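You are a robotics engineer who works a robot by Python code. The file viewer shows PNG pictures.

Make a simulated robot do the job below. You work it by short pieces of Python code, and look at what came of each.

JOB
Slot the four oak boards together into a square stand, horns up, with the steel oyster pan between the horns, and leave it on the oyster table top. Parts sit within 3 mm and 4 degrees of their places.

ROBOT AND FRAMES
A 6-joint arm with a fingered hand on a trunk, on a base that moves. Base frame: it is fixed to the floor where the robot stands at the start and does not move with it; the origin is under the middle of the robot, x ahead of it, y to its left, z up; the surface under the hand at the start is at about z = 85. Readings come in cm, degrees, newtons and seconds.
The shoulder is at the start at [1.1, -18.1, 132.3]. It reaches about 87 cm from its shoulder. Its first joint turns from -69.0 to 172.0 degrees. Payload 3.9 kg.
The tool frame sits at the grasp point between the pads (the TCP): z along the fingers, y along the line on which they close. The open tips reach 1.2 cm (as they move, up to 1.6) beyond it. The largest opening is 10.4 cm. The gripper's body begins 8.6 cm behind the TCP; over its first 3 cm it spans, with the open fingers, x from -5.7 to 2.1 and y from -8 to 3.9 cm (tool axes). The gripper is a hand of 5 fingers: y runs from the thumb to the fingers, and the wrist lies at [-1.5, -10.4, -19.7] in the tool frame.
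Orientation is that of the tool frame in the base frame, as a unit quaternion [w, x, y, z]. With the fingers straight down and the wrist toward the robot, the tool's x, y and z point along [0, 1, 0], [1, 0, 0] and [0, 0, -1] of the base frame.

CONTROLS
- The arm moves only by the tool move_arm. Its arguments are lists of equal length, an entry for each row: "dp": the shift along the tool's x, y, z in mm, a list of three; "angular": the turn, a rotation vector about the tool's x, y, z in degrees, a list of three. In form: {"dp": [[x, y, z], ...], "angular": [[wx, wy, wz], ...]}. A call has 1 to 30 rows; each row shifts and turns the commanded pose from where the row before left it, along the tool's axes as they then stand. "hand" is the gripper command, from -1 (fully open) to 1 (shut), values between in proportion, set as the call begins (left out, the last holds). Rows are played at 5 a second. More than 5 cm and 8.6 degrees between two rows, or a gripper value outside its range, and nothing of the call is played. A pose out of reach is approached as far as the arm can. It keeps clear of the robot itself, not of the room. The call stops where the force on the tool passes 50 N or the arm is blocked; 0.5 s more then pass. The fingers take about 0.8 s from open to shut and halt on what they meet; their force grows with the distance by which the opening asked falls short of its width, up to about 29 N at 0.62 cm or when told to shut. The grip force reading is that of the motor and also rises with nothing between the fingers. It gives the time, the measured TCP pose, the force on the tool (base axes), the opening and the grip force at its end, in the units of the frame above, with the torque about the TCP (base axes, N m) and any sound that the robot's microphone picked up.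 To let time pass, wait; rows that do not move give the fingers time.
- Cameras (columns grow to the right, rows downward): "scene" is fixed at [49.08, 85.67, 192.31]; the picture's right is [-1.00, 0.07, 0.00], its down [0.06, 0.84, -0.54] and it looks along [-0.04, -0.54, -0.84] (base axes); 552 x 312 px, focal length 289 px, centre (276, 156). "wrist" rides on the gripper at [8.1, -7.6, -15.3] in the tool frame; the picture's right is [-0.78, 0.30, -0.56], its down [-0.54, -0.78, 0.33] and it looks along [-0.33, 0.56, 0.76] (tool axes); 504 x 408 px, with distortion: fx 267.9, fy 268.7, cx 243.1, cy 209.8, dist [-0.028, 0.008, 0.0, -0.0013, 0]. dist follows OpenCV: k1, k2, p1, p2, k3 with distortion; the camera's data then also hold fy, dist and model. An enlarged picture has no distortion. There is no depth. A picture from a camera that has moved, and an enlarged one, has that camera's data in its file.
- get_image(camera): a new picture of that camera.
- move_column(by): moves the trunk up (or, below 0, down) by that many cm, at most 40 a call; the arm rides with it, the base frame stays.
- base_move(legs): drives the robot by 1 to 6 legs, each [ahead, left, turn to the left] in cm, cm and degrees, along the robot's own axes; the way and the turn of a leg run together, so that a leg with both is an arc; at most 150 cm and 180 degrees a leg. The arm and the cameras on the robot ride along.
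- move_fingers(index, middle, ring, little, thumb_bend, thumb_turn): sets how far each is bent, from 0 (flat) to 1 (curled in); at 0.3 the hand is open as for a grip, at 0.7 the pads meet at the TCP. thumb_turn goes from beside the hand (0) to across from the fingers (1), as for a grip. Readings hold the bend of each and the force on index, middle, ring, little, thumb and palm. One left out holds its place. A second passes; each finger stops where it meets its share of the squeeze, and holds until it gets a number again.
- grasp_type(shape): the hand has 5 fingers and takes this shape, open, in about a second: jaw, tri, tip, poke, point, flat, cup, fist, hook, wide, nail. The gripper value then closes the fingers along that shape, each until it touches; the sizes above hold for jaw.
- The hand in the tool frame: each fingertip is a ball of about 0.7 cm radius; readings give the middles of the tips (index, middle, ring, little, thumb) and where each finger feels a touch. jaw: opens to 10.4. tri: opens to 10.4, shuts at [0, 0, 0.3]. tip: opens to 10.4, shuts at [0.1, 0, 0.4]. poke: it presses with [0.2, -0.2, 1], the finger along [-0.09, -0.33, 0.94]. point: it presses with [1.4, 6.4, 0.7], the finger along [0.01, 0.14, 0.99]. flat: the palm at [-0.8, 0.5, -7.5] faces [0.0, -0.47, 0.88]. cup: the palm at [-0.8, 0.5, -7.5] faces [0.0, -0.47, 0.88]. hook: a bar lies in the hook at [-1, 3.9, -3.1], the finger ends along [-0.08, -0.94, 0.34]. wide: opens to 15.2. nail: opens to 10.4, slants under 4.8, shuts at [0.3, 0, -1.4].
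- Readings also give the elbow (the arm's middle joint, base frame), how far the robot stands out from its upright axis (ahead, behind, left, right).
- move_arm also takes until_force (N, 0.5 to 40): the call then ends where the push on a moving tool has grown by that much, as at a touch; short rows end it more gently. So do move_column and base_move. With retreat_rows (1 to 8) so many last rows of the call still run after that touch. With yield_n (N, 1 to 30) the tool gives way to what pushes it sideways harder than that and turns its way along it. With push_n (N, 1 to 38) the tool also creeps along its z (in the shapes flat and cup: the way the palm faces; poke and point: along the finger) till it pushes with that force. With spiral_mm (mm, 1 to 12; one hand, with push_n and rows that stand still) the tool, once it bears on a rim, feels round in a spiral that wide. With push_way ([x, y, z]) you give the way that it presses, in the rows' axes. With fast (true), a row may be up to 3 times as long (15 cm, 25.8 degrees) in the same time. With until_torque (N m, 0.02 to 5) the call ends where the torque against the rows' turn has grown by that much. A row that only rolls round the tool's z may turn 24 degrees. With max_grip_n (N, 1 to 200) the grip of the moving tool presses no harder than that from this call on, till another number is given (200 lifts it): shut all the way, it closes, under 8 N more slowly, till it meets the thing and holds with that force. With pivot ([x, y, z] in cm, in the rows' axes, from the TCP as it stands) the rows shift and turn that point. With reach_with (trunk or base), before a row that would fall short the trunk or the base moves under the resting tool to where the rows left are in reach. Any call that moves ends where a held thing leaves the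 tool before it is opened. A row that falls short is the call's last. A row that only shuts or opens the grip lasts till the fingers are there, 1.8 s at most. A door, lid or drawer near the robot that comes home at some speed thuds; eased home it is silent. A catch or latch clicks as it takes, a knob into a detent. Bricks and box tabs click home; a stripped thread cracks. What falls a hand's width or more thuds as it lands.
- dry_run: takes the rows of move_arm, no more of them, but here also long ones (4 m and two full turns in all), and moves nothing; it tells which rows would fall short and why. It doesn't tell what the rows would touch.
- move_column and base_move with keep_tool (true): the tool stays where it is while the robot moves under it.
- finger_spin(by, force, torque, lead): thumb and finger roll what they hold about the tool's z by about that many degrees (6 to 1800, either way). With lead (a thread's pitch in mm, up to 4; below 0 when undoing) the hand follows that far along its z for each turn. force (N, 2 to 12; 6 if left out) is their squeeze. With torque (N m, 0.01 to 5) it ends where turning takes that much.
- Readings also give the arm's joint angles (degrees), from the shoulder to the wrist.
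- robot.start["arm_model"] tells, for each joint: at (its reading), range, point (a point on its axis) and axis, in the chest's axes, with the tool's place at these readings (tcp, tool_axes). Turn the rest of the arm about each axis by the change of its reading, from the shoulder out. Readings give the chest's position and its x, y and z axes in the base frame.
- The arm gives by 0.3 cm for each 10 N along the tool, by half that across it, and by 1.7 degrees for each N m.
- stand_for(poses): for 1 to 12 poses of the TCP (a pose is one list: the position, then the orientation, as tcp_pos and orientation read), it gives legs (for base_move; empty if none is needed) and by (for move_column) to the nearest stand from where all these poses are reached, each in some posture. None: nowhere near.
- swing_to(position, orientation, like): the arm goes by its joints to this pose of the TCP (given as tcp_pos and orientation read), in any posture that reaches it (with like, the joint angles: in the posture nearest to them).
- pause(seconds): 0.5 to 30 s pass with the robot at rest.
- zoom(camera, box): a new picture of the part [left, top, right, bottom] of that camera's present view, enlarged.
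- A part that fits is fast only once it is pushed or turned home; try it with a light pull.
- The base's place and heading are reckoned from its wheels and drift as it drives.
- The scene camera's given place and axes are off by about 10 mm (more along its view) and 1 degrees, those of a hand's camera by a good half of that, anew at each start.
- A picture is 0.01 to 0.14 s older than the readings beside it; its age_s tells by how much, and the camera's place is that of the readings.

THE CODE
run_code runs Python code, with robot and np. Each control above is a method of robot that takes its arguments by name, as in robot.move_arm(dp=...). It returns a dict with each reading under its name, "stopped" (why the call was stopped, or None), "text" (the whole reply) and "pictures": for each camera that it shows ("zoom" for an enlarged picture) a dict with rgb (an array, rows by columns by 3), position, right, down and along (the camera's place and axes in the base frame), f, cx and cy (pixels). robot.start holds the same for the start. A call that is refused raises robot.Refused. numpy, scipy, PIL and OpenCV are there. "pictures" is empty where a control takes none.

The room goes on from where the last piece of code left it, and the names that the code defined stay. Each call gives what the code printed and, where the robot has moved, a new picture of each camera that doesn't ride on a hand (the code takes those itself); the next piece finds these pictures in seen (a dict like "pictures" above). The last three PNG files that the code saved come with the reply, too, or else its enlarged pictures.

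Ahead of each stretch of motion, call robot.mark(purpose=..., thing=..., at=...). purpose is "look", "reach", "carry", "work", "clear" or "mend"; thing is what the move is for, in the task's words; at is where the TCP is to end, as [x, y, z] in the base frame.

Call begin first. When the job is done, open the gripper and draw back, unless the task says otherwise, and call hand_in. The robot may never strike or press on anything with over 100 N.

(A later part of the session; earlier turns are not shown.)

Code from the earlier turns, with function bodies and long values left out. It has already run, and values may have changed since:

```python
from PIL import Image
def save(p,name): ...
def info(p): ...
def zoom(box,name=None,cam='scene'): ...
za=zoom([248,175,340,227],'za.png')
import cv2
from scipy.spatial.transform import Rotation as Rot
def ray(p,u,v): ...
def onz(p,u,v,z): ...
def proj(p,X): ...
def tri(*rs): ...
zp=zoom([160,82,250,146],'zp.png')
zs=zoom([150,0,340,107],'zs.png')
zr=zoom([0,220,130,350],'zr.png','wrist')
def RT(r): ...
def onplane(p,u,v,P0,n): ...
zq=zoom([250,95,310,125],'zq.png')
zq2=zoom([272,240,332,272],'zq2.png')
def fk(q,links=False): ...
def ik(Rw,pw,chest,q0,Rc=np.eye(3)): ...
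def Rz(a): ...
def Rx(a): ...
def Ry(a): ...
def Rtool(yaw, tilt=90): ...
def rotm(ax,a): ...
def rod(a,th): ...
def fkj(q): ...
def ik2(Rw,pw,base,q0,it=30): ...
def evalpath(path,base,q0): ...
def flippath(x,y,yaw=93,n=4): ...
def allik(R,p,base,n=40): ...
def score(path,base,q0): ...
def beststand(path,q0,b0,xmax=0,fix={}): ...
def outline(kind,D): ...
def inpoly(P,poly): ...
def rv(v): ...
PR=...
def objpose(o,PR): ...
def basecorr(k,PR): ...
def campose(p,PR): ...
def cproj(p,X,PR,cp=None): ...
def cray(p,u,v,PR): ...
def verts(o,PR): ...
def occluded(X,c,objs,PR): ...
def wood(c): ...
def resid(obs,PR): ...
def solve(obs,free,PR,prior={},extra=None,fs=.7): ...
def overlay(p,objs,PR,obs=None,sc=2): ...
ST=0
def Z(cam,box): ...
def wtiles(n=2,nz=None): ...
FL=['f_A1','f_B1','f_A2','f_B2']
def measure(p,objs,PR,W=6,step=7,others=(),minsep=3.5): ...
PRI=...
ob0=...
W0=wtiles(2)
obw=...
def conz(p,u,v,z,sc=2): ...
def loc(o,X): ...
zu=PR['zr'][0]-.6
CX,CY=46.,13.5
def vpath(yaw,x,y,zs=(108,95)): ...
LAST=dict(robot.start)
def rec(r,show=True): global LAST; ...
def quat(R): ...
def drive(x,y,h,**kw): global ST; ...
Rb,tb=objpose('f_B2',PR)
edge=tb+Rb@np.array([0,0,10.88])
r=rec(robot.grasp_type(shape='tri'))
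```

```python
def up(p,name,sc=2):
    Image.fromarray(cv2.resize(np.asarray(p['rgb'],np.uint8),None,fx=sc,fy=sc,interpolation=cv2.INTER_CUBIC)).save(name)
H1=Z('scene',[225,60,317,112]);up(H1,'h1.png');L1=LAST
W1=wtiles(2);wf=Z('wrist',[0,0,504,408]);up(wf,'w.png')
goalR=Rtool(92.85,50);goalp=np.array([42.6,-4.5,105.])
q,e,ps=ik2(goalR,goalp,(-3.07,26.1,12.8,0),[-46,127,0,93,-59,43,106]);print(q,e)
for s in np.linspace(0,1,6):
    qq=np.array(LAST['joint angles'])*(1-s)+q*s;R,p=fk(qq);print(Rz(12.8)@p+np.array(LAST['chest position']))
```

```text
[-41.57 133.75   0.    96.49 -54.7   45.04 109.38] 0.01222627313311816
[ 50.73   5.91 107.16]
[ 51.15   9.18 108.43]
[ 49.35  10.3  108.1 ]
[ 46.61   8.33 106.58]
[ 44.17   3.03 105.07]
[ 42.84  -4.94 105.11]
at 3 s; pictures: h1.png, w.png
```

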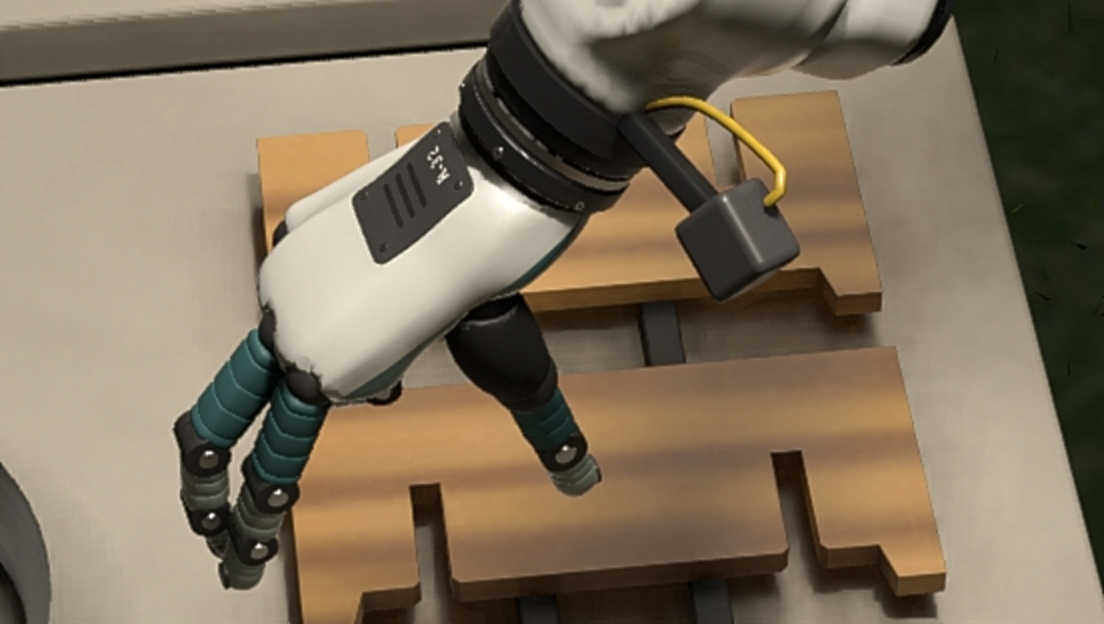

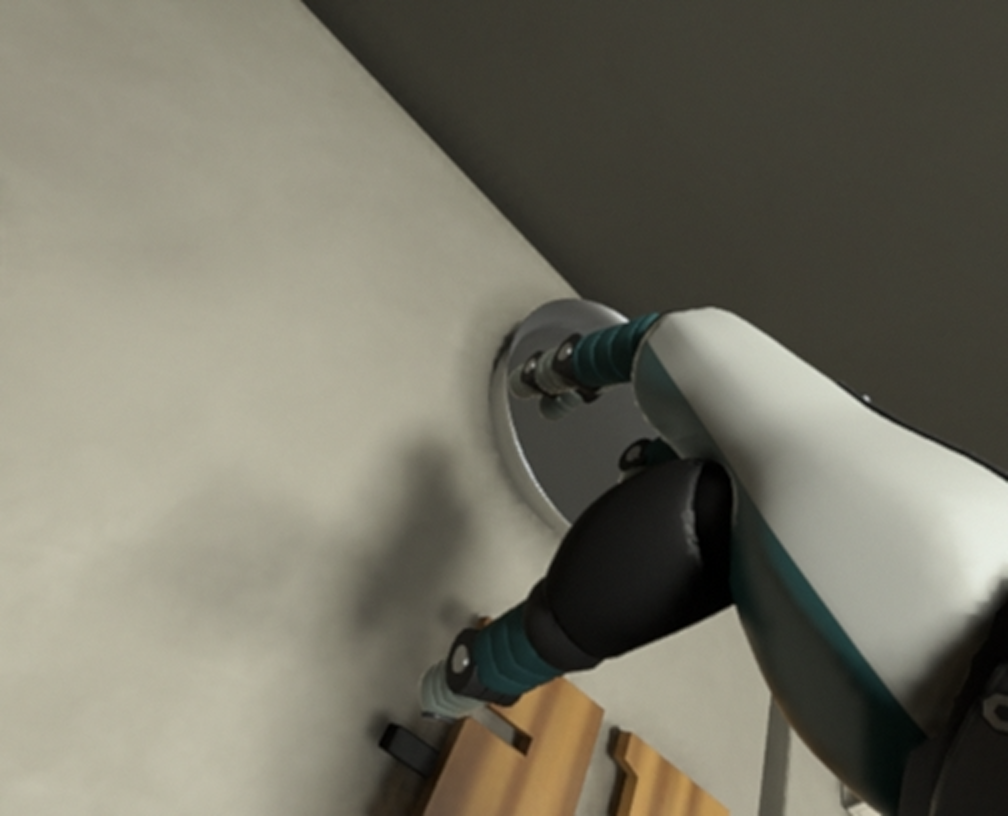

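```python
goalp=np.array([42.6,-6.0,105.5])
r=rec(robot.swing_to(position=goalp.tolist(),orientation=quat(goalR),like=[float(x) for x in q]))
W2=wtiles(2);wf=Z('wrist',[0,0,504,408]);L2=LAST
Image.fromarray(overlay(wf,FL[2:],PR)).save('w.png')
H2=Z('scene',[235,45,327,97]);up(H2,'h2.png')
```

```text
{'t': 7.0, 'stopped': None, 'tcp_pos': [42.78, -5.88, 105.51], 'ft_force': [-0.3, -0.4, -0.2], 'torque': [0.0, -0.03, -0.01], 'finger_gap': 10.21, 'grasp_force': 0.0, 'finger forces': [0.0, 0.0, 0.1, 0.1, 0.0, 0.1], 'joint angles': [-39.0, 131.7, 0.0, 96.9, -57.1, 47.4, 110.0]}
at 7 s; pictures: scene, w.png, h2.png
```

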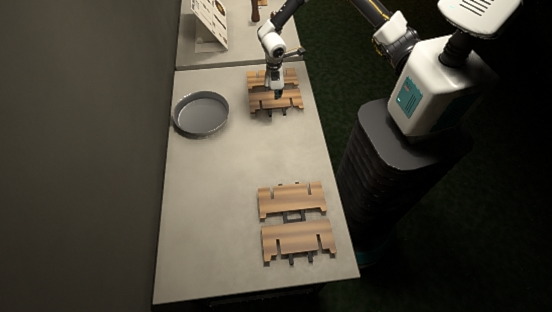

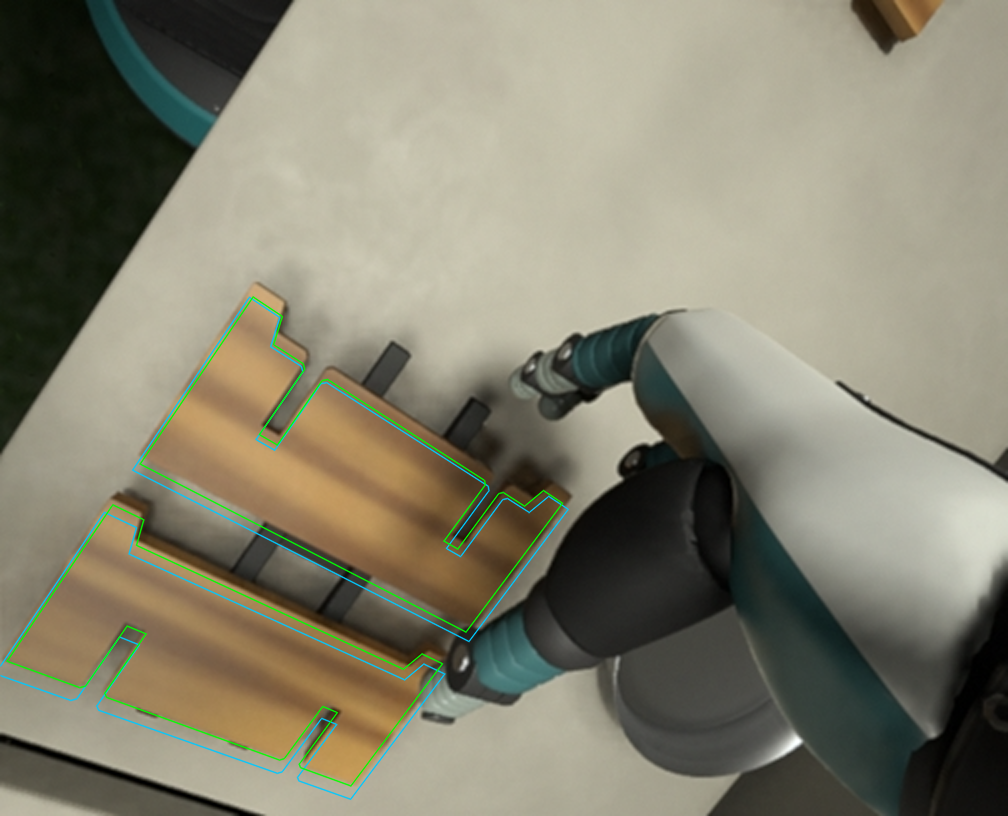

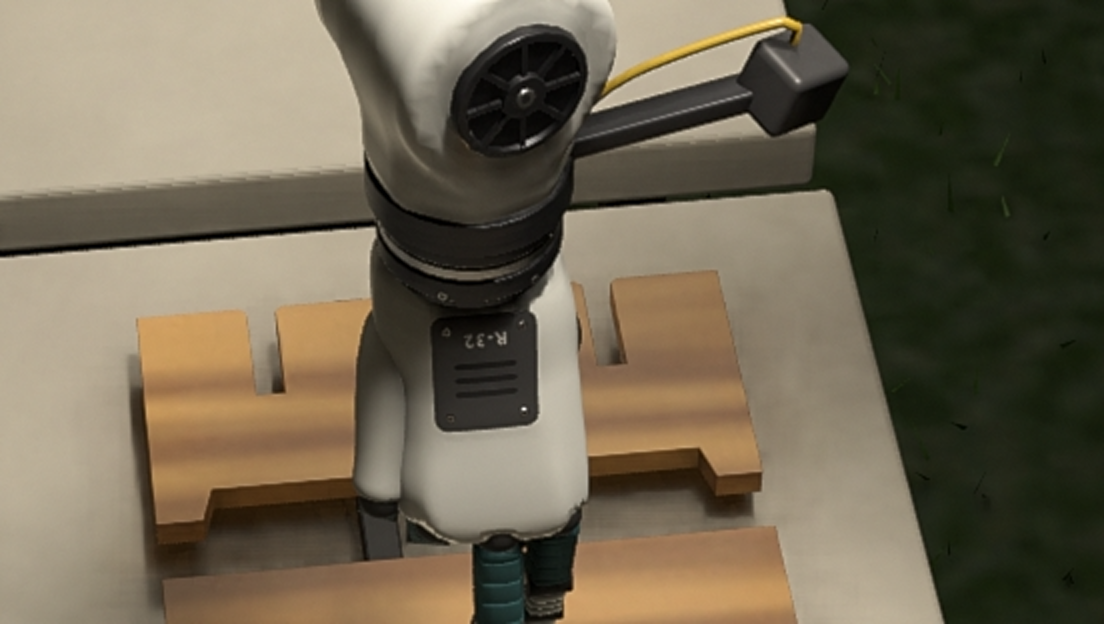

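```python
NZ=np.array([.08,.08,.08,.12,.12,.12])
def addnz(tiles,name):
    PR[name]=np.zeros(6);PRI[name]=(np.zeros(6),NZ)
    for p in tiles: p['nz']=name
addnz(W0,'n0');addnz(W1,'n1');addnz(W2,'n2')
PRI['b1']=(np.zeros(3),np.array([.7,.7,.7]))
wf['nz']='n2'
for W in(14,10):
    o2=measure(wf,FL[2:],PR,W,step=8)
    print(solve(o2,['b1'],PR,PRI,fs=W/4)[:2],PR['b1'])
for W in(12,6,3):
    ob1=sum([measure(p,FL[2:],PR,W,step=12) for p in W1],[])
    ob2=sum([measure(p,FL[2:],PR,W,step=12) for p in W2],[])
    res=solve(ob0+obw+ob1+ob2,FL+['sc','wc','zr','b1','dims','n0','n1','n2'],PR,PRI,fs=max(.7,W/4));print(res[:2])
for k in res[2]: print(k,PR[k],res[2][k])
Image.fromarray(overlay(W2[2],FL[2:],PR,ob2)).save('o3.png')
Image.fromarray(overlay(W1[3],FL[2:],PR,ob1)).save('o2.png')
```

```text
(114, np.float64(0.7819350321960847)) [ 0.27 -0.94 -0.02]
(126, np.float64(0.5066359671881102)) [ 0.34 -0.99 -0.12]
(1147, np.float64(0.15500941260841272))
(1167, np.float64(0.10068807015894321))
(1170, np.float64(0.09525422387791549))
dims [12.87 10.88  1.78 10.41 10.9   7.43  1.28  0.25  1.15  5.43] [0.08 0.06 0.02 0.08 0.08 0.04 0.01 0.3  0.01 0.04]
sc [-0.59 -0.39 -0.67 -0.23  0.15  0.48] [0.47 0.4  0.82 0.04 0.14 0.18]
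wc [-0.43  0.14  0.03 -0.21 -0.51  0.01] [0.13 0.17 0.49 0.14 0.12 0.19]
zr [87.68] [0.51]
f_A1 [40.63 33.47  2.61] [0.3  0.42 0.22]
f_B1 [39.9  49.3   2.62] [0.34 0.5  0.21]
f_A2 [ 43.77 -34.81   2.58] [0.22 0.24 0.22]
f_B2 [ 43.06 -18.98   2.59] [0.21 0.24 0.22]
b1 [ 0.18 -0.44 -0.13] [0.2  0.23 0.16]
n0 [-0.01  0.01  0.05  0.01 -0.01  0.06] [0.08 0.08 0.06 0.11 0.11 0.11]
n1 [-0.01  0.01 -0.02  0.05  0.03 -0.  ] [0.08 0.08 0.07 0.1  0.11 0.1 ]
n2 [ 0.01 -0.02 -0.04 -0.02 -0.06 -0.02] [0.08 0.08 0.07 0.11 0.1  0.1 ]
at 7 s; pictures: o3.png, o2.png
```

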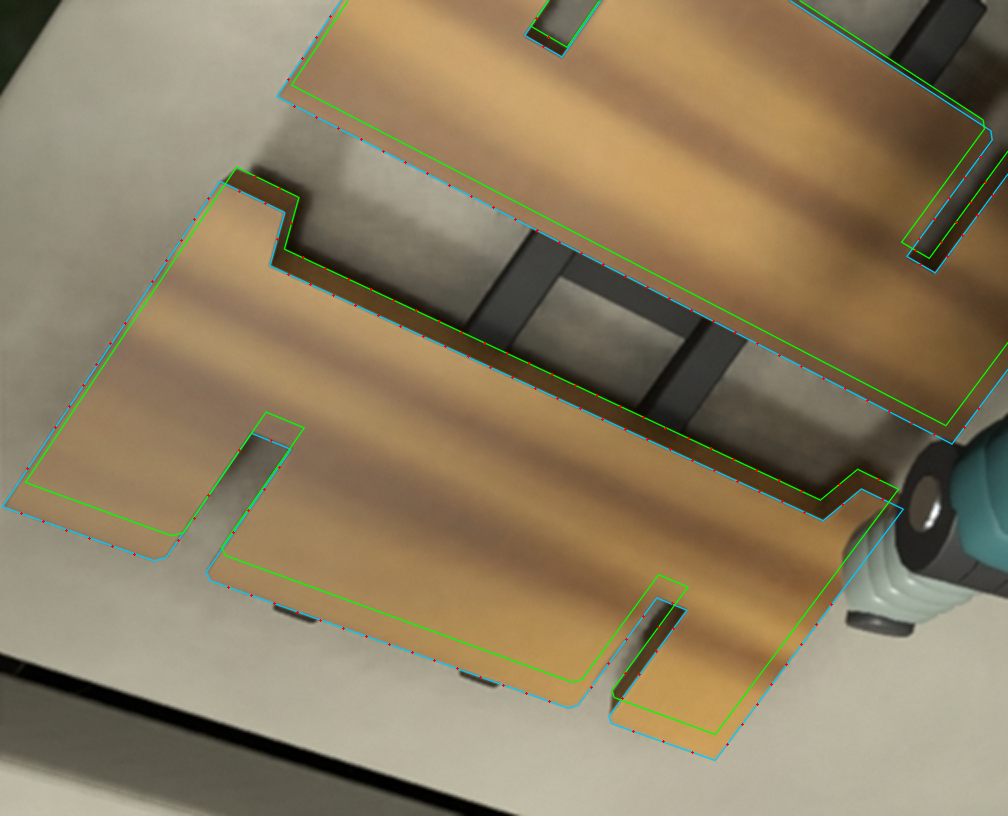

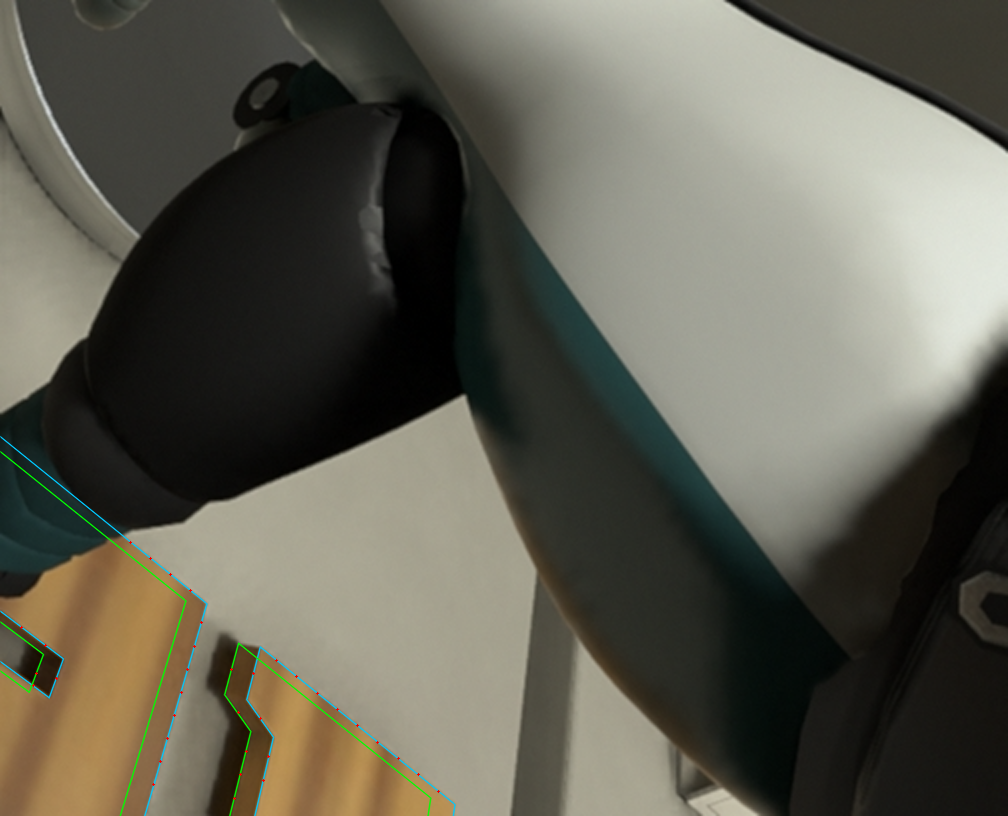

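```python
r=rec(robot.move_column(by=-12));print(r['text'])
W3=wtiles(2);addnz(W3,'n3');L3=LAST
for W in(12,6,3):
    ob3=sum([measure(p,FL[2:],PR,W,step=12) for p in W3],[])
    res=solve(ob0+obw+ob1+ob2+ob3,FL+['sc','wc','zr','b1','dims','n0','n1','n2','n3'],PR,PRI,fs=max(.7,W/4));print(res[:2])
for k in res[2]: print(k,PR[k],res[2][k])
wf=Z('wrist',[0,0,504,408]);wf['nz']='n3'
Image.fromarray(overlay(wf,FL[2:],PR)).save('w.png')
```

```text
{'t': 9.1, 'stopped': None, 'tcp_pos': [42.67, -5.99, 93.5], 'ft_force': [-0.1, -0.2, 0.0], 'torque': [0.0, 0.01, 0.01], 'finger_gap': 10.21, 'grasp_force': 0.1, 'finger forces': [0.0, 0.0, 0.1, 0.0, 0.0, 0.1], 'joint angles': [-32.0, 128.4, 0.0, 100.0, -62.1, 49.7, 113.0]}
t: 9.1
tcp_pos: [42.67, -5.99, 93.5]
orientation: [0.008, -0.022, 0.939, -0.342]
ft_force: [-0.1, -0.2, 0.0]
torque: [0.0, 0.01, 0.01]
finger_gap: 10.21
grasp_force: 0.1
shape: tri
bend: [0.31, 0.3, 0.95, 0.96, 0.3, 0.97]
finger forces: [0.0, 0.0, 0.1, 0.0, 0.0, 0.1]
fingertips: [[0.78, 5.85, 0.25], [-0.93, 5.94, 0.43], [-2.55, -0.71, -5.51], [-3.57, -0.79, -6.22], [-0.02, -5.95, 0.17]]
joint angles: [-32.0, 128.4, 0.0, 100.0, -62.1, 49.7, 113.0]
elbow: [23.35, -13.59, 134.73]
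trunk travel left (down, up): [-30.5, 15.2]
robot x, y, heading: [-3.07, 26.11, 12.8]
stands out: [46.0, 29.0, 28.4, 51.7]
chest position: [-3.98, 25.19, 119.92]
chest axes: [[0.9732, 0.2211, -0.0634], [-0.2213, 0.9752, 0.0035], [0.0626, 0.0107, 0.998]]
(1380, np.float64(0.11722315402070249))
(1373, np.float64(0.09497801611244938))
(1390, np.float64(0.09427898422119307))
dims [12.91 10.91  1.79 10.44 10.94  7.45  1.29  0.25  1.15  5.44] [0.06 0.05 0.01 0.06 0.06 0.04 0.01 0.3  0.01 0.03]
sc [-0.61 -0.18 -1.01 -0.23  0.15  0.5 ] [0.45 0.34 0.74 0.04 0.13 0.17]
wc [-0.46  0.13  0.04 -0.24 -0.49  0.02] [0.11 0.16 0.49 0.12 0.09 0.18]
zr [87.54] [0.49]
f_A1 [40.64 33.66  2.59] [0.28 0.38 0.2 ]
f_B1 [39.92 49.54  2.6 ] [0.32 0.44 0.2 ]
f_A2 [ 43.77 -34.83   2.55] [0.21 0.24 0.2 ]
f_B2 [ 43.06 -18.95   2.56] [0.21 0.23 0.2 ]
b1 [ 0.18 -0.33 -0.15] [0.19 0.2  0.15]
n0 [-0.01  0.    0.03  0.01 -0.    0.06] [0.08 0.08 0.06 0.1  0.11 0.11]
n1 [ 0.    0.01 -0.02  0.06  0.02  0.01] [0.08 0.08 0.07 0.1  0.11 0.09]
n2 [ 0.03 -0.04 -0.06 -0.02 -0.04 -0.01] [0.06 0.06 0.06 0.09 0.09 0.08]
n3 [-0.03  0.03  0.05 -0.   -0.04 -0.02] [0.06 0.06 0.06 0.09 0.09 0.08]
at 9 s; pictures: scene, w.png
```

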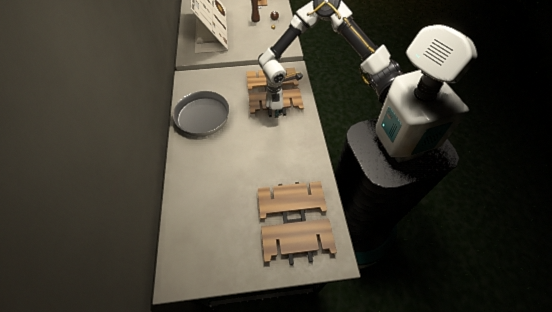

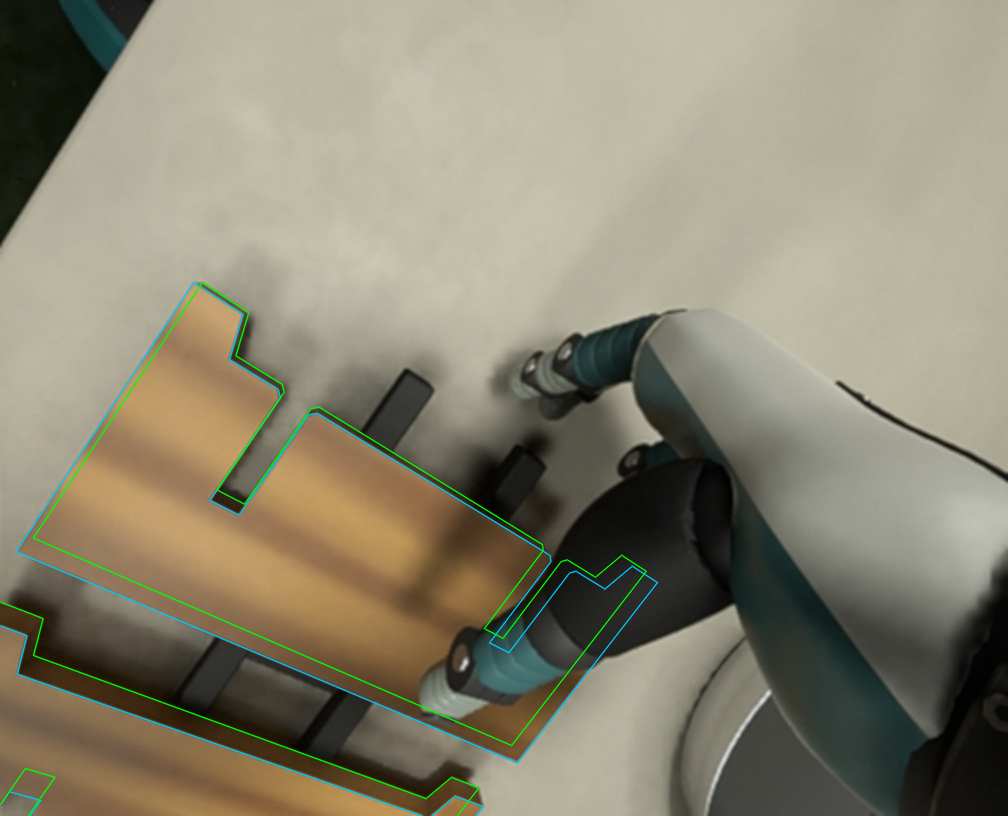

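```python
def true(r=None,st=None):
    r=r or LAST;R,t=RT(r);Rb,tb=basecorr(ST if st is None else st,PR);return Rb@R,Rb@t+tb
def torep(R,p):
    Rb,tb=basecorr(ST,PR);return Rb.T@R,Rb.T@(np.array(p,float)-tb)
def rows(poses,start):
    R,p=start;dp=[];an=[]
    for R2,p2 in poses:
        dp.append((R.T@(p2-p)*10).tolist());an.append(Rot.from_matrix(R.T@R2).as_rotvec(degrees=True).tolist());R,p=R2,p2
    return dp,an
def lerp(a,b,s):
    w=Rot.from_matrix(a[0].T@b[0]).as_rotvec();return a[0]@Rot.from_rotvec(w*s).as_matrix(),a[1]+(b[1]-a[1])*s
def seg(a,b,v=2.5,w=6.,n=None,ease=True):
    d=np.linalg.norm(b[1]-a[1]);an=np.degrees(Rot.from_matrix(a[0].T@b[0]).magnitude())
    n=n or max(1,int(np.ceil(max(d/v,an/w)*(1.25 if ease else 1))))
    s=np.arange(1,n+1)/n
    if ease: s=.5*s+.5*(3*s**2-2*s**3)
    return [lerp(a,b,x) for x in s]
def play(poses,start=None,dry=False,show=True,**kw):
    dp,an=rows(poses,start or true())
    if dry: return robot.dry_run(dp=dp,angular=an)['text']
    return rec(robot.move_arm(dp=dp,angular=an,**kw),show)
def hv(g): return float(np.clip(1-2*g/10.25,-1,1))
Rh,th=true(L1,1)
for n,a,x in [('iPIP',(277,497),1.7),('iDIP',(259,551),1.6),('itip',(241,572),0.78),('mPIP',(207,458),-0.1),('mDIP',(210,520),-0.2),('tIP',(565,454),0.8),('ttip',(575,474),0)]:
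    o,d=cray(H1,a[0]/2,a[1]/2,PR);X=o+d*((th+Rh[:,0]*x-o)@Rh[:,0])/(d@Rh[:,0]);print(n,Rh.T@(X-th))
def edgeframe(o):
    R,t=objpose(o,PR);yaw=PR[o][2];e=t+R@np.array([0,0,PR['dims'][1]]);e[2]=PR['zr'][0]-2.2
    return e,Rz(yaw)@np.array([0,-1.,0]),yaw   # point on the table under the horn edge, forward direction
def tippose(o,fwd,h,tilt,tip):
    e,f,yaw=edgeframe(o);R=Rtool(90+yaw,tilt);return R,e+f*fwd+np.array([0,0,h])-R@np.array(tip)
g=tippose('f_B2',-1.5,2.0,48,[0,2.5,.75]);print(g[1])
r=play(seg(true(),g,v=1.2),hand=hv(3.6));print(r['text'])
W4=wtiles(2);addnz(W4,'n4');L4=LAST
wz=Z('wrist',[190,160,350,290]);wz['nz']='n4';up(wz,'w.png')
H4=Z('scene',[245,92,305,126]);up(H4,'h.png')
```

```text
iPIP [ 1.7   4.34 -3.67]
iDIP [ 1.6   5.13 -1.28]
itip [0.78 5.7  0.42]
mPIP [-0.1   6.17 -4.21]
mDIP [-0.2   6.35 -1.27]
tIP [ 0.8  -5.54 -1.7 ]
ttip [-0.   -6.1   0.22]
[42.57 -7.91 89.57]
{'t': 10.6, 'stopped': None, 'tcp_pos': [42.34, -7.62, 89.48], 'ft_force': [-0.7, 0.2, 0.2], 'torque': [-0.01, 0.02, -0.01], 'finger_gap': 3.33, 'grasp_force': 0.0, 'finger forces': [0.0, 0.0, 0.0, 0.0, 0.0, 0.0], 'joint angles': [-38.6, 128.1, 0.0, 98.2, -65.2, 45.0, 114.3]}
t: 10.6
tcp_pos: [42.34, -7.62, 89.48]
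orientation: [0.008, -0.023, 0.934, -0.357]
ft_force: [-0.7, 0.2, 0.2]
torque: [-0.01, 0.02, -0.01]
finger_gap: 3.33
grasp_force: 0.0
shape: tri
bend: [0.6, 0.59, 0.96, 0.97, 0.58, 1.0]
finger forces: [0.0, 0.0, 0.0, 0.0, 0.0, 0.0]
fingertips: [[0.83, 2.12, 0.3], [-0.93, 2.23, 0.34], [-2.49, -0.76, -5.71], [-3.64, -0.78, -6.3], [0.0, -1.91, 0.16]]
joint angles: [-38.6, 128.1, 0.0, 98.2, -65.2, 45.0, 114.3]
elbow: [25.09, -13.24, 133.03]
joints allow a turn about the tool's z of: [30.0, -50.0]
trunk travel left (down, up): [-30.5, 15.2]
robot x, y, heading: [-3.07, 26.11, 12.8]
stands out: [45.8, 29.0, 28.4, 51.9]
chest position: [-3.94, 25.18, 119.93]
chest axes: [[0.9732, 0.2211, -0.0637], [-0.2213, 0.9752, 0.0036], [0.0629, 0.0106, 0.998]]
at 11 s; pictures: scene, w.png, h.png
```

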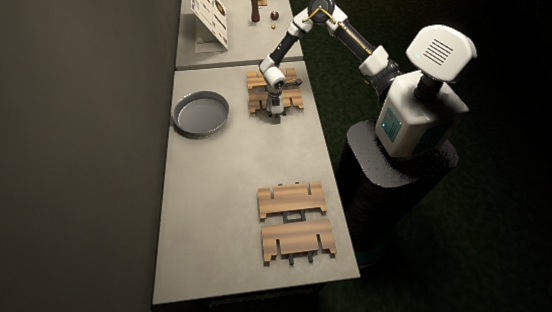

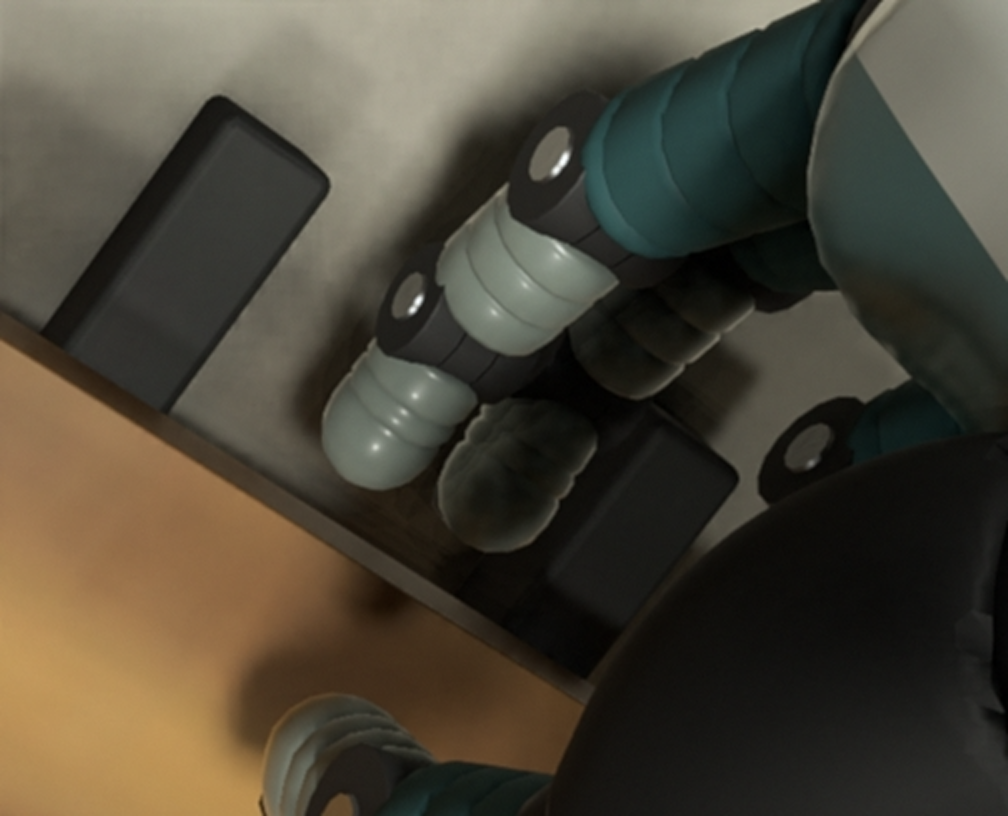

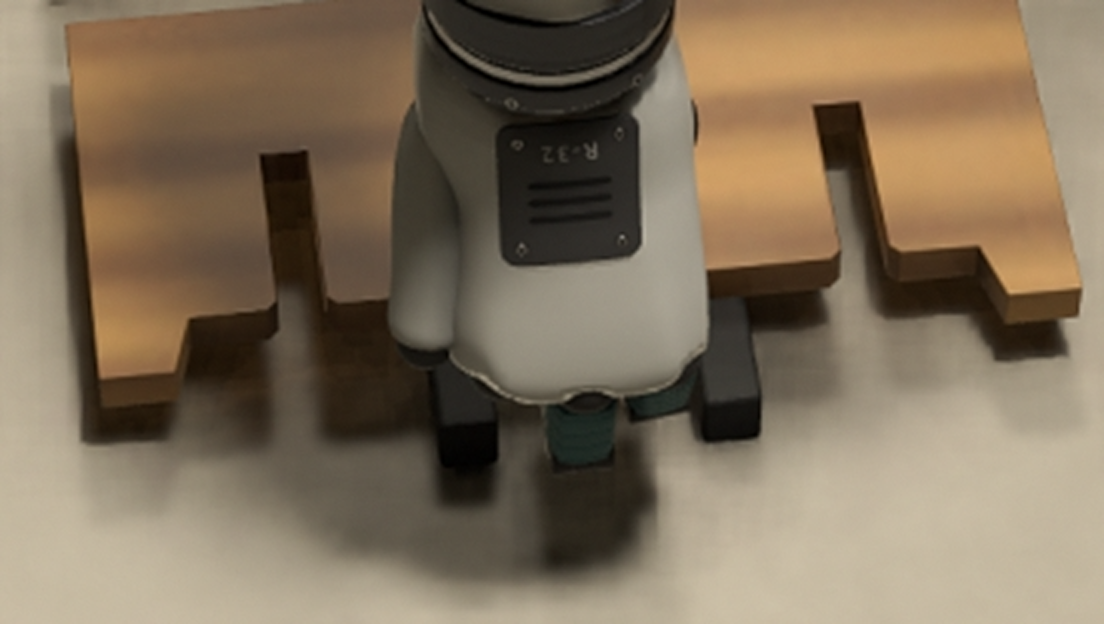

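```python
TIPS=[(wz,L4,0,(382,430)),(wz,L4,1,(496,494)),(wz,L4,4,(332,762))]
def toolcam(p,L,P):  # camera pose in tool frame
    R=np.stack([p['right'],p['down'],p['along']],1);t=np.array(p['position'],float);v=P['wc'];t=t+R@v[:3];R=R@rv(v[3:])
    Rt,tt=RT(L);return Rt.T@R,Rt.T@(t-tt)
def tipres(P):
    out=[]
    for p,L,i,uv in TIPS:
        u=cproj(p,np.array(L['fingertips'][i]),P,toolcam(p,L,P))[0];out.append((u-(np.array(uv)/2-.25))/2.5)
    return np.concatenate(out)
print(tipres(PR)*2.5)
for W in(8,3):
    ob4=sum([measure(p,FL[2:],PR,W,step=12) for p in W4],[])
    OB=ob0+obw+ob1+ob2+ob3+ob4
    res=solve(OB,FL+['sc','wc','zr','b1','dims','n0','n1','n2','n3','n4'],PR,PRI,extra=tipres,fs=max(.7,W/4));print(res[:2])
for k in res[2]: print(k,PR[k],res[2][k])
print(tipres(PR)*2.5)
Rc,tc=toolcam(wz,L4,PR)
for n,uv,x in [('iPIP',(552,154),1.85),('iDIP',(409,294),1.65),('itip',(382,430),.83),('mtip',(496,494),-.93),('mDIPc',(545,440),-.95),('rPIP',(808,446),-1.9)]:
    d=Rc@np.array([(uv[0]/2-wz['cx'])/wz['f'],(uv[1]/2-wz['cy'])/wz['f'],1]);print(n,tc+d*(x-tc[0])/d[0])
def tipsrel(o,L=None):
    L=L or LAST;R,t=true(L);e,f,yaw=edgeframe(o);s=np.cross(f,[0,0,1.])
    X=np.array(L['fingertips'])@R.T+t-e;return np.c_[X@s,X@f,X[:,2]]
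print(tipsrel('f_B2'))
```

```text
[-1.04 -3.92 -1.76 -2.12  3.78  4.73]
(1579, np.float64(0.0972049912578079))
(1612, np.float64(0.09256245527913443))
dims [12.95 10.94  1.8  10.48 10.97  7.47  1.29  0.29  1.16  5.45] [0.05 0.04 0.01 0.05 0.05 0.03 0.01 0.04 0.01 0.02]
sc [-0.36 -0.04 -1.74 -0.22  0.14  0.45] [0.43 0.23 0.53 0.04 0.13 0.16]
wc [-0.45  0.06 -0.36 -0.24 -0.52 -0.05] [0.04 0.07 0.25 0.1  0.08 0.17]
zr [87.76] [0.25]
f_A1 [40.42 34.    2.64] [0.24 0.26 0.19]
f_B1 [39.68 49.93  2.64] [0.28 0.31 0.19]
f_A2 [ 43.61 -34.71   2.61] [0.15 0.16 0.19]
f_B2 [ 42.89 -18.78   2.62] [0.15 0.15 0.19]
b1 [ 0.17 -0.17 -0.15] [0.16 0.15 0.14]
n0 [-0.01 -0.    0.03  0.02 -0.01  0.04] [0.08 0.08 0.06 0.1  0.11 0.11]
n1 [ 0.01  0.01 -0.02  0.07  0.01  0.01] [0.07 0.07 0.07 0.1  0.1  0.09]
n2 [ 0.02 -0.05 -0.09  0.01 -0.04 -0.02] [0.06 0.05 0.05 0.08 0.08 0.07]
n3 [-0.04  0.01 -0.01  0.03 -0.04 -0.03] [0.05 0.05 0.05 0.08 0.08 0.07]
n4 [ 0.02  0.03  0.08 -0.07 -0.01  0.04] [0.05 0.05 0.05 0.08 0.08 0.07]
[-1.26 -2.07 -3.09 -0.9   3.73  2.89]
iPIP [ 1.85  3.73 -3.46]
iDIP [ 1.65  3.06 -0.92]
itip [0.83 2.04 0.22]
mtip [-0.93  2.17  0.21]
mDIPc [-0.95  2.76 -0.49]
rPIP [-1.9   2.13 -3.93]
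[[ 0.77 -1.44  2.28]
 [-0.99 -1.5   2.18]
 [-2.56 -3.31  8.68]
 [-3.71 -3.69  9.13]
 [-0.06  1.47  5.07]]
at 11 s; pictures: none, as the robot has not moved
```

```python
TIP=[0,2.55,.33]
a=tippose('f_B2',-1.1,1.4,45,TIP);b=tippose('f_B2',-1.1,0.25,45,TIP)
r=play(seg(true(),a,n=3)+seg(a,b,n=10,ease=False),hand=hv(4.3),until_force=2.0);print(r['text']);print(tipsrel('f_B2'))
```

```text
{'t': 13.7, 'stopped': "stopped in row 13: the force on the tool changed by as much as was asked; the commanded pose now lies on the row's line, as far along as the tool got", 'tcp_pos': [42.28, -8.06, 88.43], 'ft_force': [1.3, -0.1, 0.6], 'torque': [0.0, -0.02, 0.02], 'finger_gap': 4.28, 'grasp_force': 0.0, 'finger forces': [0.0, 0.8, 0.0, 0.0, 0.0, 0.1], 'joint angles': [-42.0, 130.9, 0.0, 97.8, -67.2, 42.9, 117.7]}
t: 13.7
tcp_pos: [42.28, -8.06, 88.43]
orientation: [0.009, -0.022, 0.924, -0.382]
ft_force: [1.3, -0.1, 0.6]
torque: [0.0, -0.02, 0.02]
finger_gap: 4.28
grasp_force: 0.0
shape: tri
bend: [0.53, 0.53, 0.95, 0.96, 0.53, 1.0]
finger forces: [0.0, 0.8, 0.0, 0.0, 0.0, 0.1]
fingertips: [[0.95, 2.87, 0.4], [-0.83, 2.97, 0.46], [-2.54, -0.69, -5.49], [-3.69, -0.77, -6.2], [0.04, -3.06, 0.28]]
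touch: [-, [-0.93, 4.69, -0.1], -, -, -]
joint angles: [-42.0, 130.9, 0.0, 97.8, -67.2, 42.9, 117.7]
elbow: [26.24, -11.93, 132.53]
joints allow a turn about the tool's z of: [30.0, -50.0]
trunk travel left (down, up): [-30.5, 15.2]
robot x, y, heading: [-3.07, 26.11, 12.8]
stands out: [46.4, 29.0, 28.4, 50.9]
chest position: [-3.95, 25.19, 119.93]
chest axes: [[0.9732, 0.2211, -0.0637], [-0.2213, 0.9752, 0.0035], [0.0629, 0.0107, 0.998]]
stopped in row 13: the force on the tool changed by as much as was asked; the commanded pose now lies on the row's line, as far along as the tool got
[[ 0.97 -1.38  0.56]
 [-0.81 -1.4   0.45]
 [-2.52 -3.01  7.24]
 [-3.67 -3.46  7.8 ]
 [ 0.06  2.74  4.83]]
at 14 s; pictures: scene
```

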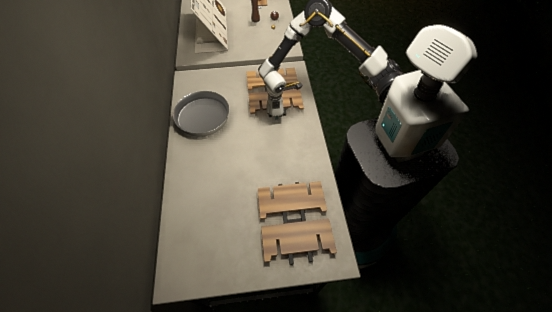

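```python
L5=LAST;W5=wtiles(2);addnz(W5,'n5')
R,t=true();zt=(t+R@np.array([-0.93,4.69,-0.1]))[2];print('table',zt)
PRI['zr']=(np.array([zt+2.2]),.04)
CAL=FL+['sc','wc','zr','b1','dims','n0','n1','n2','n3','n4','n5']
for W in(8,3):
    ob5=sum([measure(p,FL[2:],PR,W,step=12) for p in W5],[])
    OB=ob0+obw+ob1+ob2+ob3+ob4+ob5
    res=solve(OB,CAL,PR,PRI,extra=tipres,fs=max(.7,W/4));print(res[:2])
for k in res[2]: print(k,PR[k],res[2][k])
print(tipres(PR)*2.5);print(tipsrel('f_B2'))
def sph(im,p,L,sc=2):
    cp=toolcam(p,L,PR)
    for X in L['fingertips']:
        u=(cproj(p,np.array(X),PR,cp)[0]+.5)*sc;rr=.7*p['f']*sc/np.linalg.norm(np.array(X)-cp[1])
        cv2.circle(im,(int(u[0]),int(u[1])),int(rr),(255,0,255),1,cv2.LINE_AA)
    return im
wz2=Z('wrist',[190,160,370,330]);wz2['nz']='n5';Image.fromarray(sph(overlay(wz2,['f_B2'],PR),wz2,L5)).save('w.png')
```

```text
table 85.18882365173229
(1824, np.float64(0.10009199410948089))
(1852, np.float64(0.09447829671312524))
dims [12.99 10.97  1.8  10.51 11.    7.5   1.29  0.29  1.16  5.47] [0.04 0.04 0.01 0.04 0.04 0.02 0.01 0.03 0.01 0.02]
sc [-0.5   0.15 -1.8  -0.22  0.13  0.46] [0.41 0.2  0.5  0.04 0.12 0.16]
wc [-0.46  0.12 -0.05 -0.23 -0.51 -0.04] [0.04 0.05 0.11 0.09 0.07 0.16]
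zr [87.4] [0.04]
f_A1 [40.56 34.03  2.63] [0.22 0.24 0.19]
f_B1 [39.82 50.01  2.64] [0.26 0.29 0.18]
f_A2 [ 43.76 -34.88   2.6 ] [0.12 0.11 0.18]
f_B2 [ 43.03 -18.9    2.61] [0.11 0.12 0.18]
b1 [ 0.15 -0.16 -0.12] [0.15 0.14 0.14]
n0 [-0.01 -0.    0.02  0.01 -0.01  0.05] [0.08 0.08 0.05 0.1  0.11 0.11]
n1 [ 0.    0.04 -0.03  0.09  0.01  0.  ] [0.07 0.06 0.07 0.09 0.1  0.09]
n2 [ 0.01 -0.07 -0.07 -0.02 -0.04 -0.04] [0.05 0.05 0.05 0.08 0.08 0.07]
n3 [-0.05 -0.01 -0.03  0.02 -0.04 -0.06] [0.05 0.04 0.04 0.08 0.07 0.07]
n4 [ 0.01  0.02  0.06 -0.08  0.    0.02] [0.04 0.04 0.05 0.07 0.07 0.06]
n5 [ 0.04  0.02  0.01  0.03 -0.    0.07] [0.04 0.04 0.05 0.07 0.07 0.07]
[-1.05 -3.36 -2.05 -1.66  3.68  4.44]
[[ 1.11 -1.48  0.92]
 [-0.67 -1.51  0.81]
 [-2.38 -3.12  7.61]
 [-3.53 -3.56  8.16]
 [ 0.2   2.63  5.19]]
at 14 s; pictures: w.png
```

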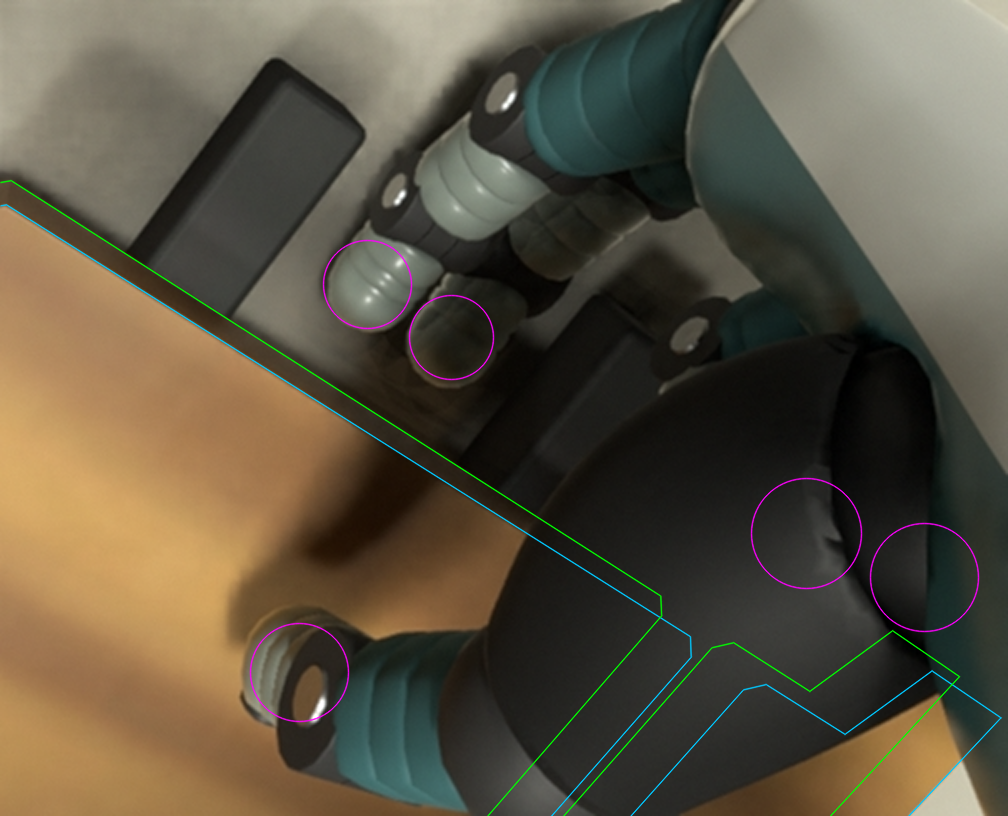

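```python
def scoop(o,fwd,h,tilt=45.5,roll=5,tip=(-0.83,2.97,0.46),side=-0.85):
    e,f,yaw=edgeframe(o);s=np.cross(f,[0,0,1.]);R=rv(f*roll)@Rtool(90+yaw,tilt)
    return R,e+f*fwd+s*side+np.array([0,0,h])-R@np.array(tip)
g=scoop('f_B2',0.8,0.84);g0=scoop('f_B2',-0.8,0.85)
e,f,yaw=edgeframe('f_B2');print((np.array(LAST['fingertips'])@g[0].T+g[1]-e)[:,2])
r=play(seg(true(),g0,n=2,ease=False)+seg(g0,g,n=5,ease=False));print(r['text']);print(tipsrel('f_B2'))
def look(objs,box=(190,160,370,330),name='w.png'):
    p=Z('wrist',box);Image.fromarray(sph(overlay(p,objs,PR),p,LAST)).save(name);return p
look(['f_B2'])
H=Z('scene',[235,75,327,127]);Image.fromarray(overlay(H,['f_B2'],PR)).save('h.png')
```

```text
[0.8  0.84 7.77 8.43 5.1 ]
{'t': 15.4, 'stopped': None, 'tcp_pos': [42.49, -10.5, 88.18], 'ft_force': [0.0, -0.1, 1.6], 'torque': [0.08, 0.03, -0.01], 'finger_gap': 4.35, 'grasp_force': 0.0, 'finger forces': [0.0, 1.4, 0.1, 0.1, 0.1, 0.0], 'joint angles': [-37.3, 123.0, 0.0, 99.2, -77.7, 43.5, 120.8]}
t: 15.4
tcp_pos: [42.49, -10.5, 88.18]
orientation: [0.049, -0.005, 0.925, -0.377]
ft_force: [0.0, -0.1, 1.6]
torque: [0.08, 0.03, -0.01]
finger_gap: 4.35
grasp_force: 0.0
shape: tri
bend: [0.53, 0.53, 0.95, 0.96, 0.53, 1.0]
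finger forces: [0.0, 1.4, 0.1, 0.1, 0.1, 0.0]
fingertips: [[0.95, 2.87, 0.4], [-0.83, 2.97, 0.46], [-2.54, -0.69, -5.49], [-3.69, -0.77, -6.2], [0.04, -3.06, 0.28]]
touch: [-, [-0.85, 4.86, -0.09], -, -, -]
joint angles: [-37.3, 123.0, 0.0, 99.2, -77.7, 43.5, 120.8]
elbow: [23.71, -15.16, 131.42]
joints allow a turn about the tool's z of: [30.0, -60.0]
trunk travel left (down, up): [-30.5, 15.2]
robot x, y, heading: [-3.07, 26.11, 12.8]
stands out: [44.4, 29.0, 28.4, 53.4]
chest position: [-3.97, 25.18, 119.93]
chest axes: [[0.9732, 0.2211, -0.0634], [-0.2214, 0.9752, 0.0036], [0.0626, 0.0106, 0.998]]
[[ 0.81  0.95  0.61]
 [-0.97  0.92  0.65]
 [-2.08 -0.63  7.59]
 [-3.18 -1.07  8.25]
 [ 0.28  5.1   4.91]]
at 15 s; pictures: scene, w.png, h.png
```

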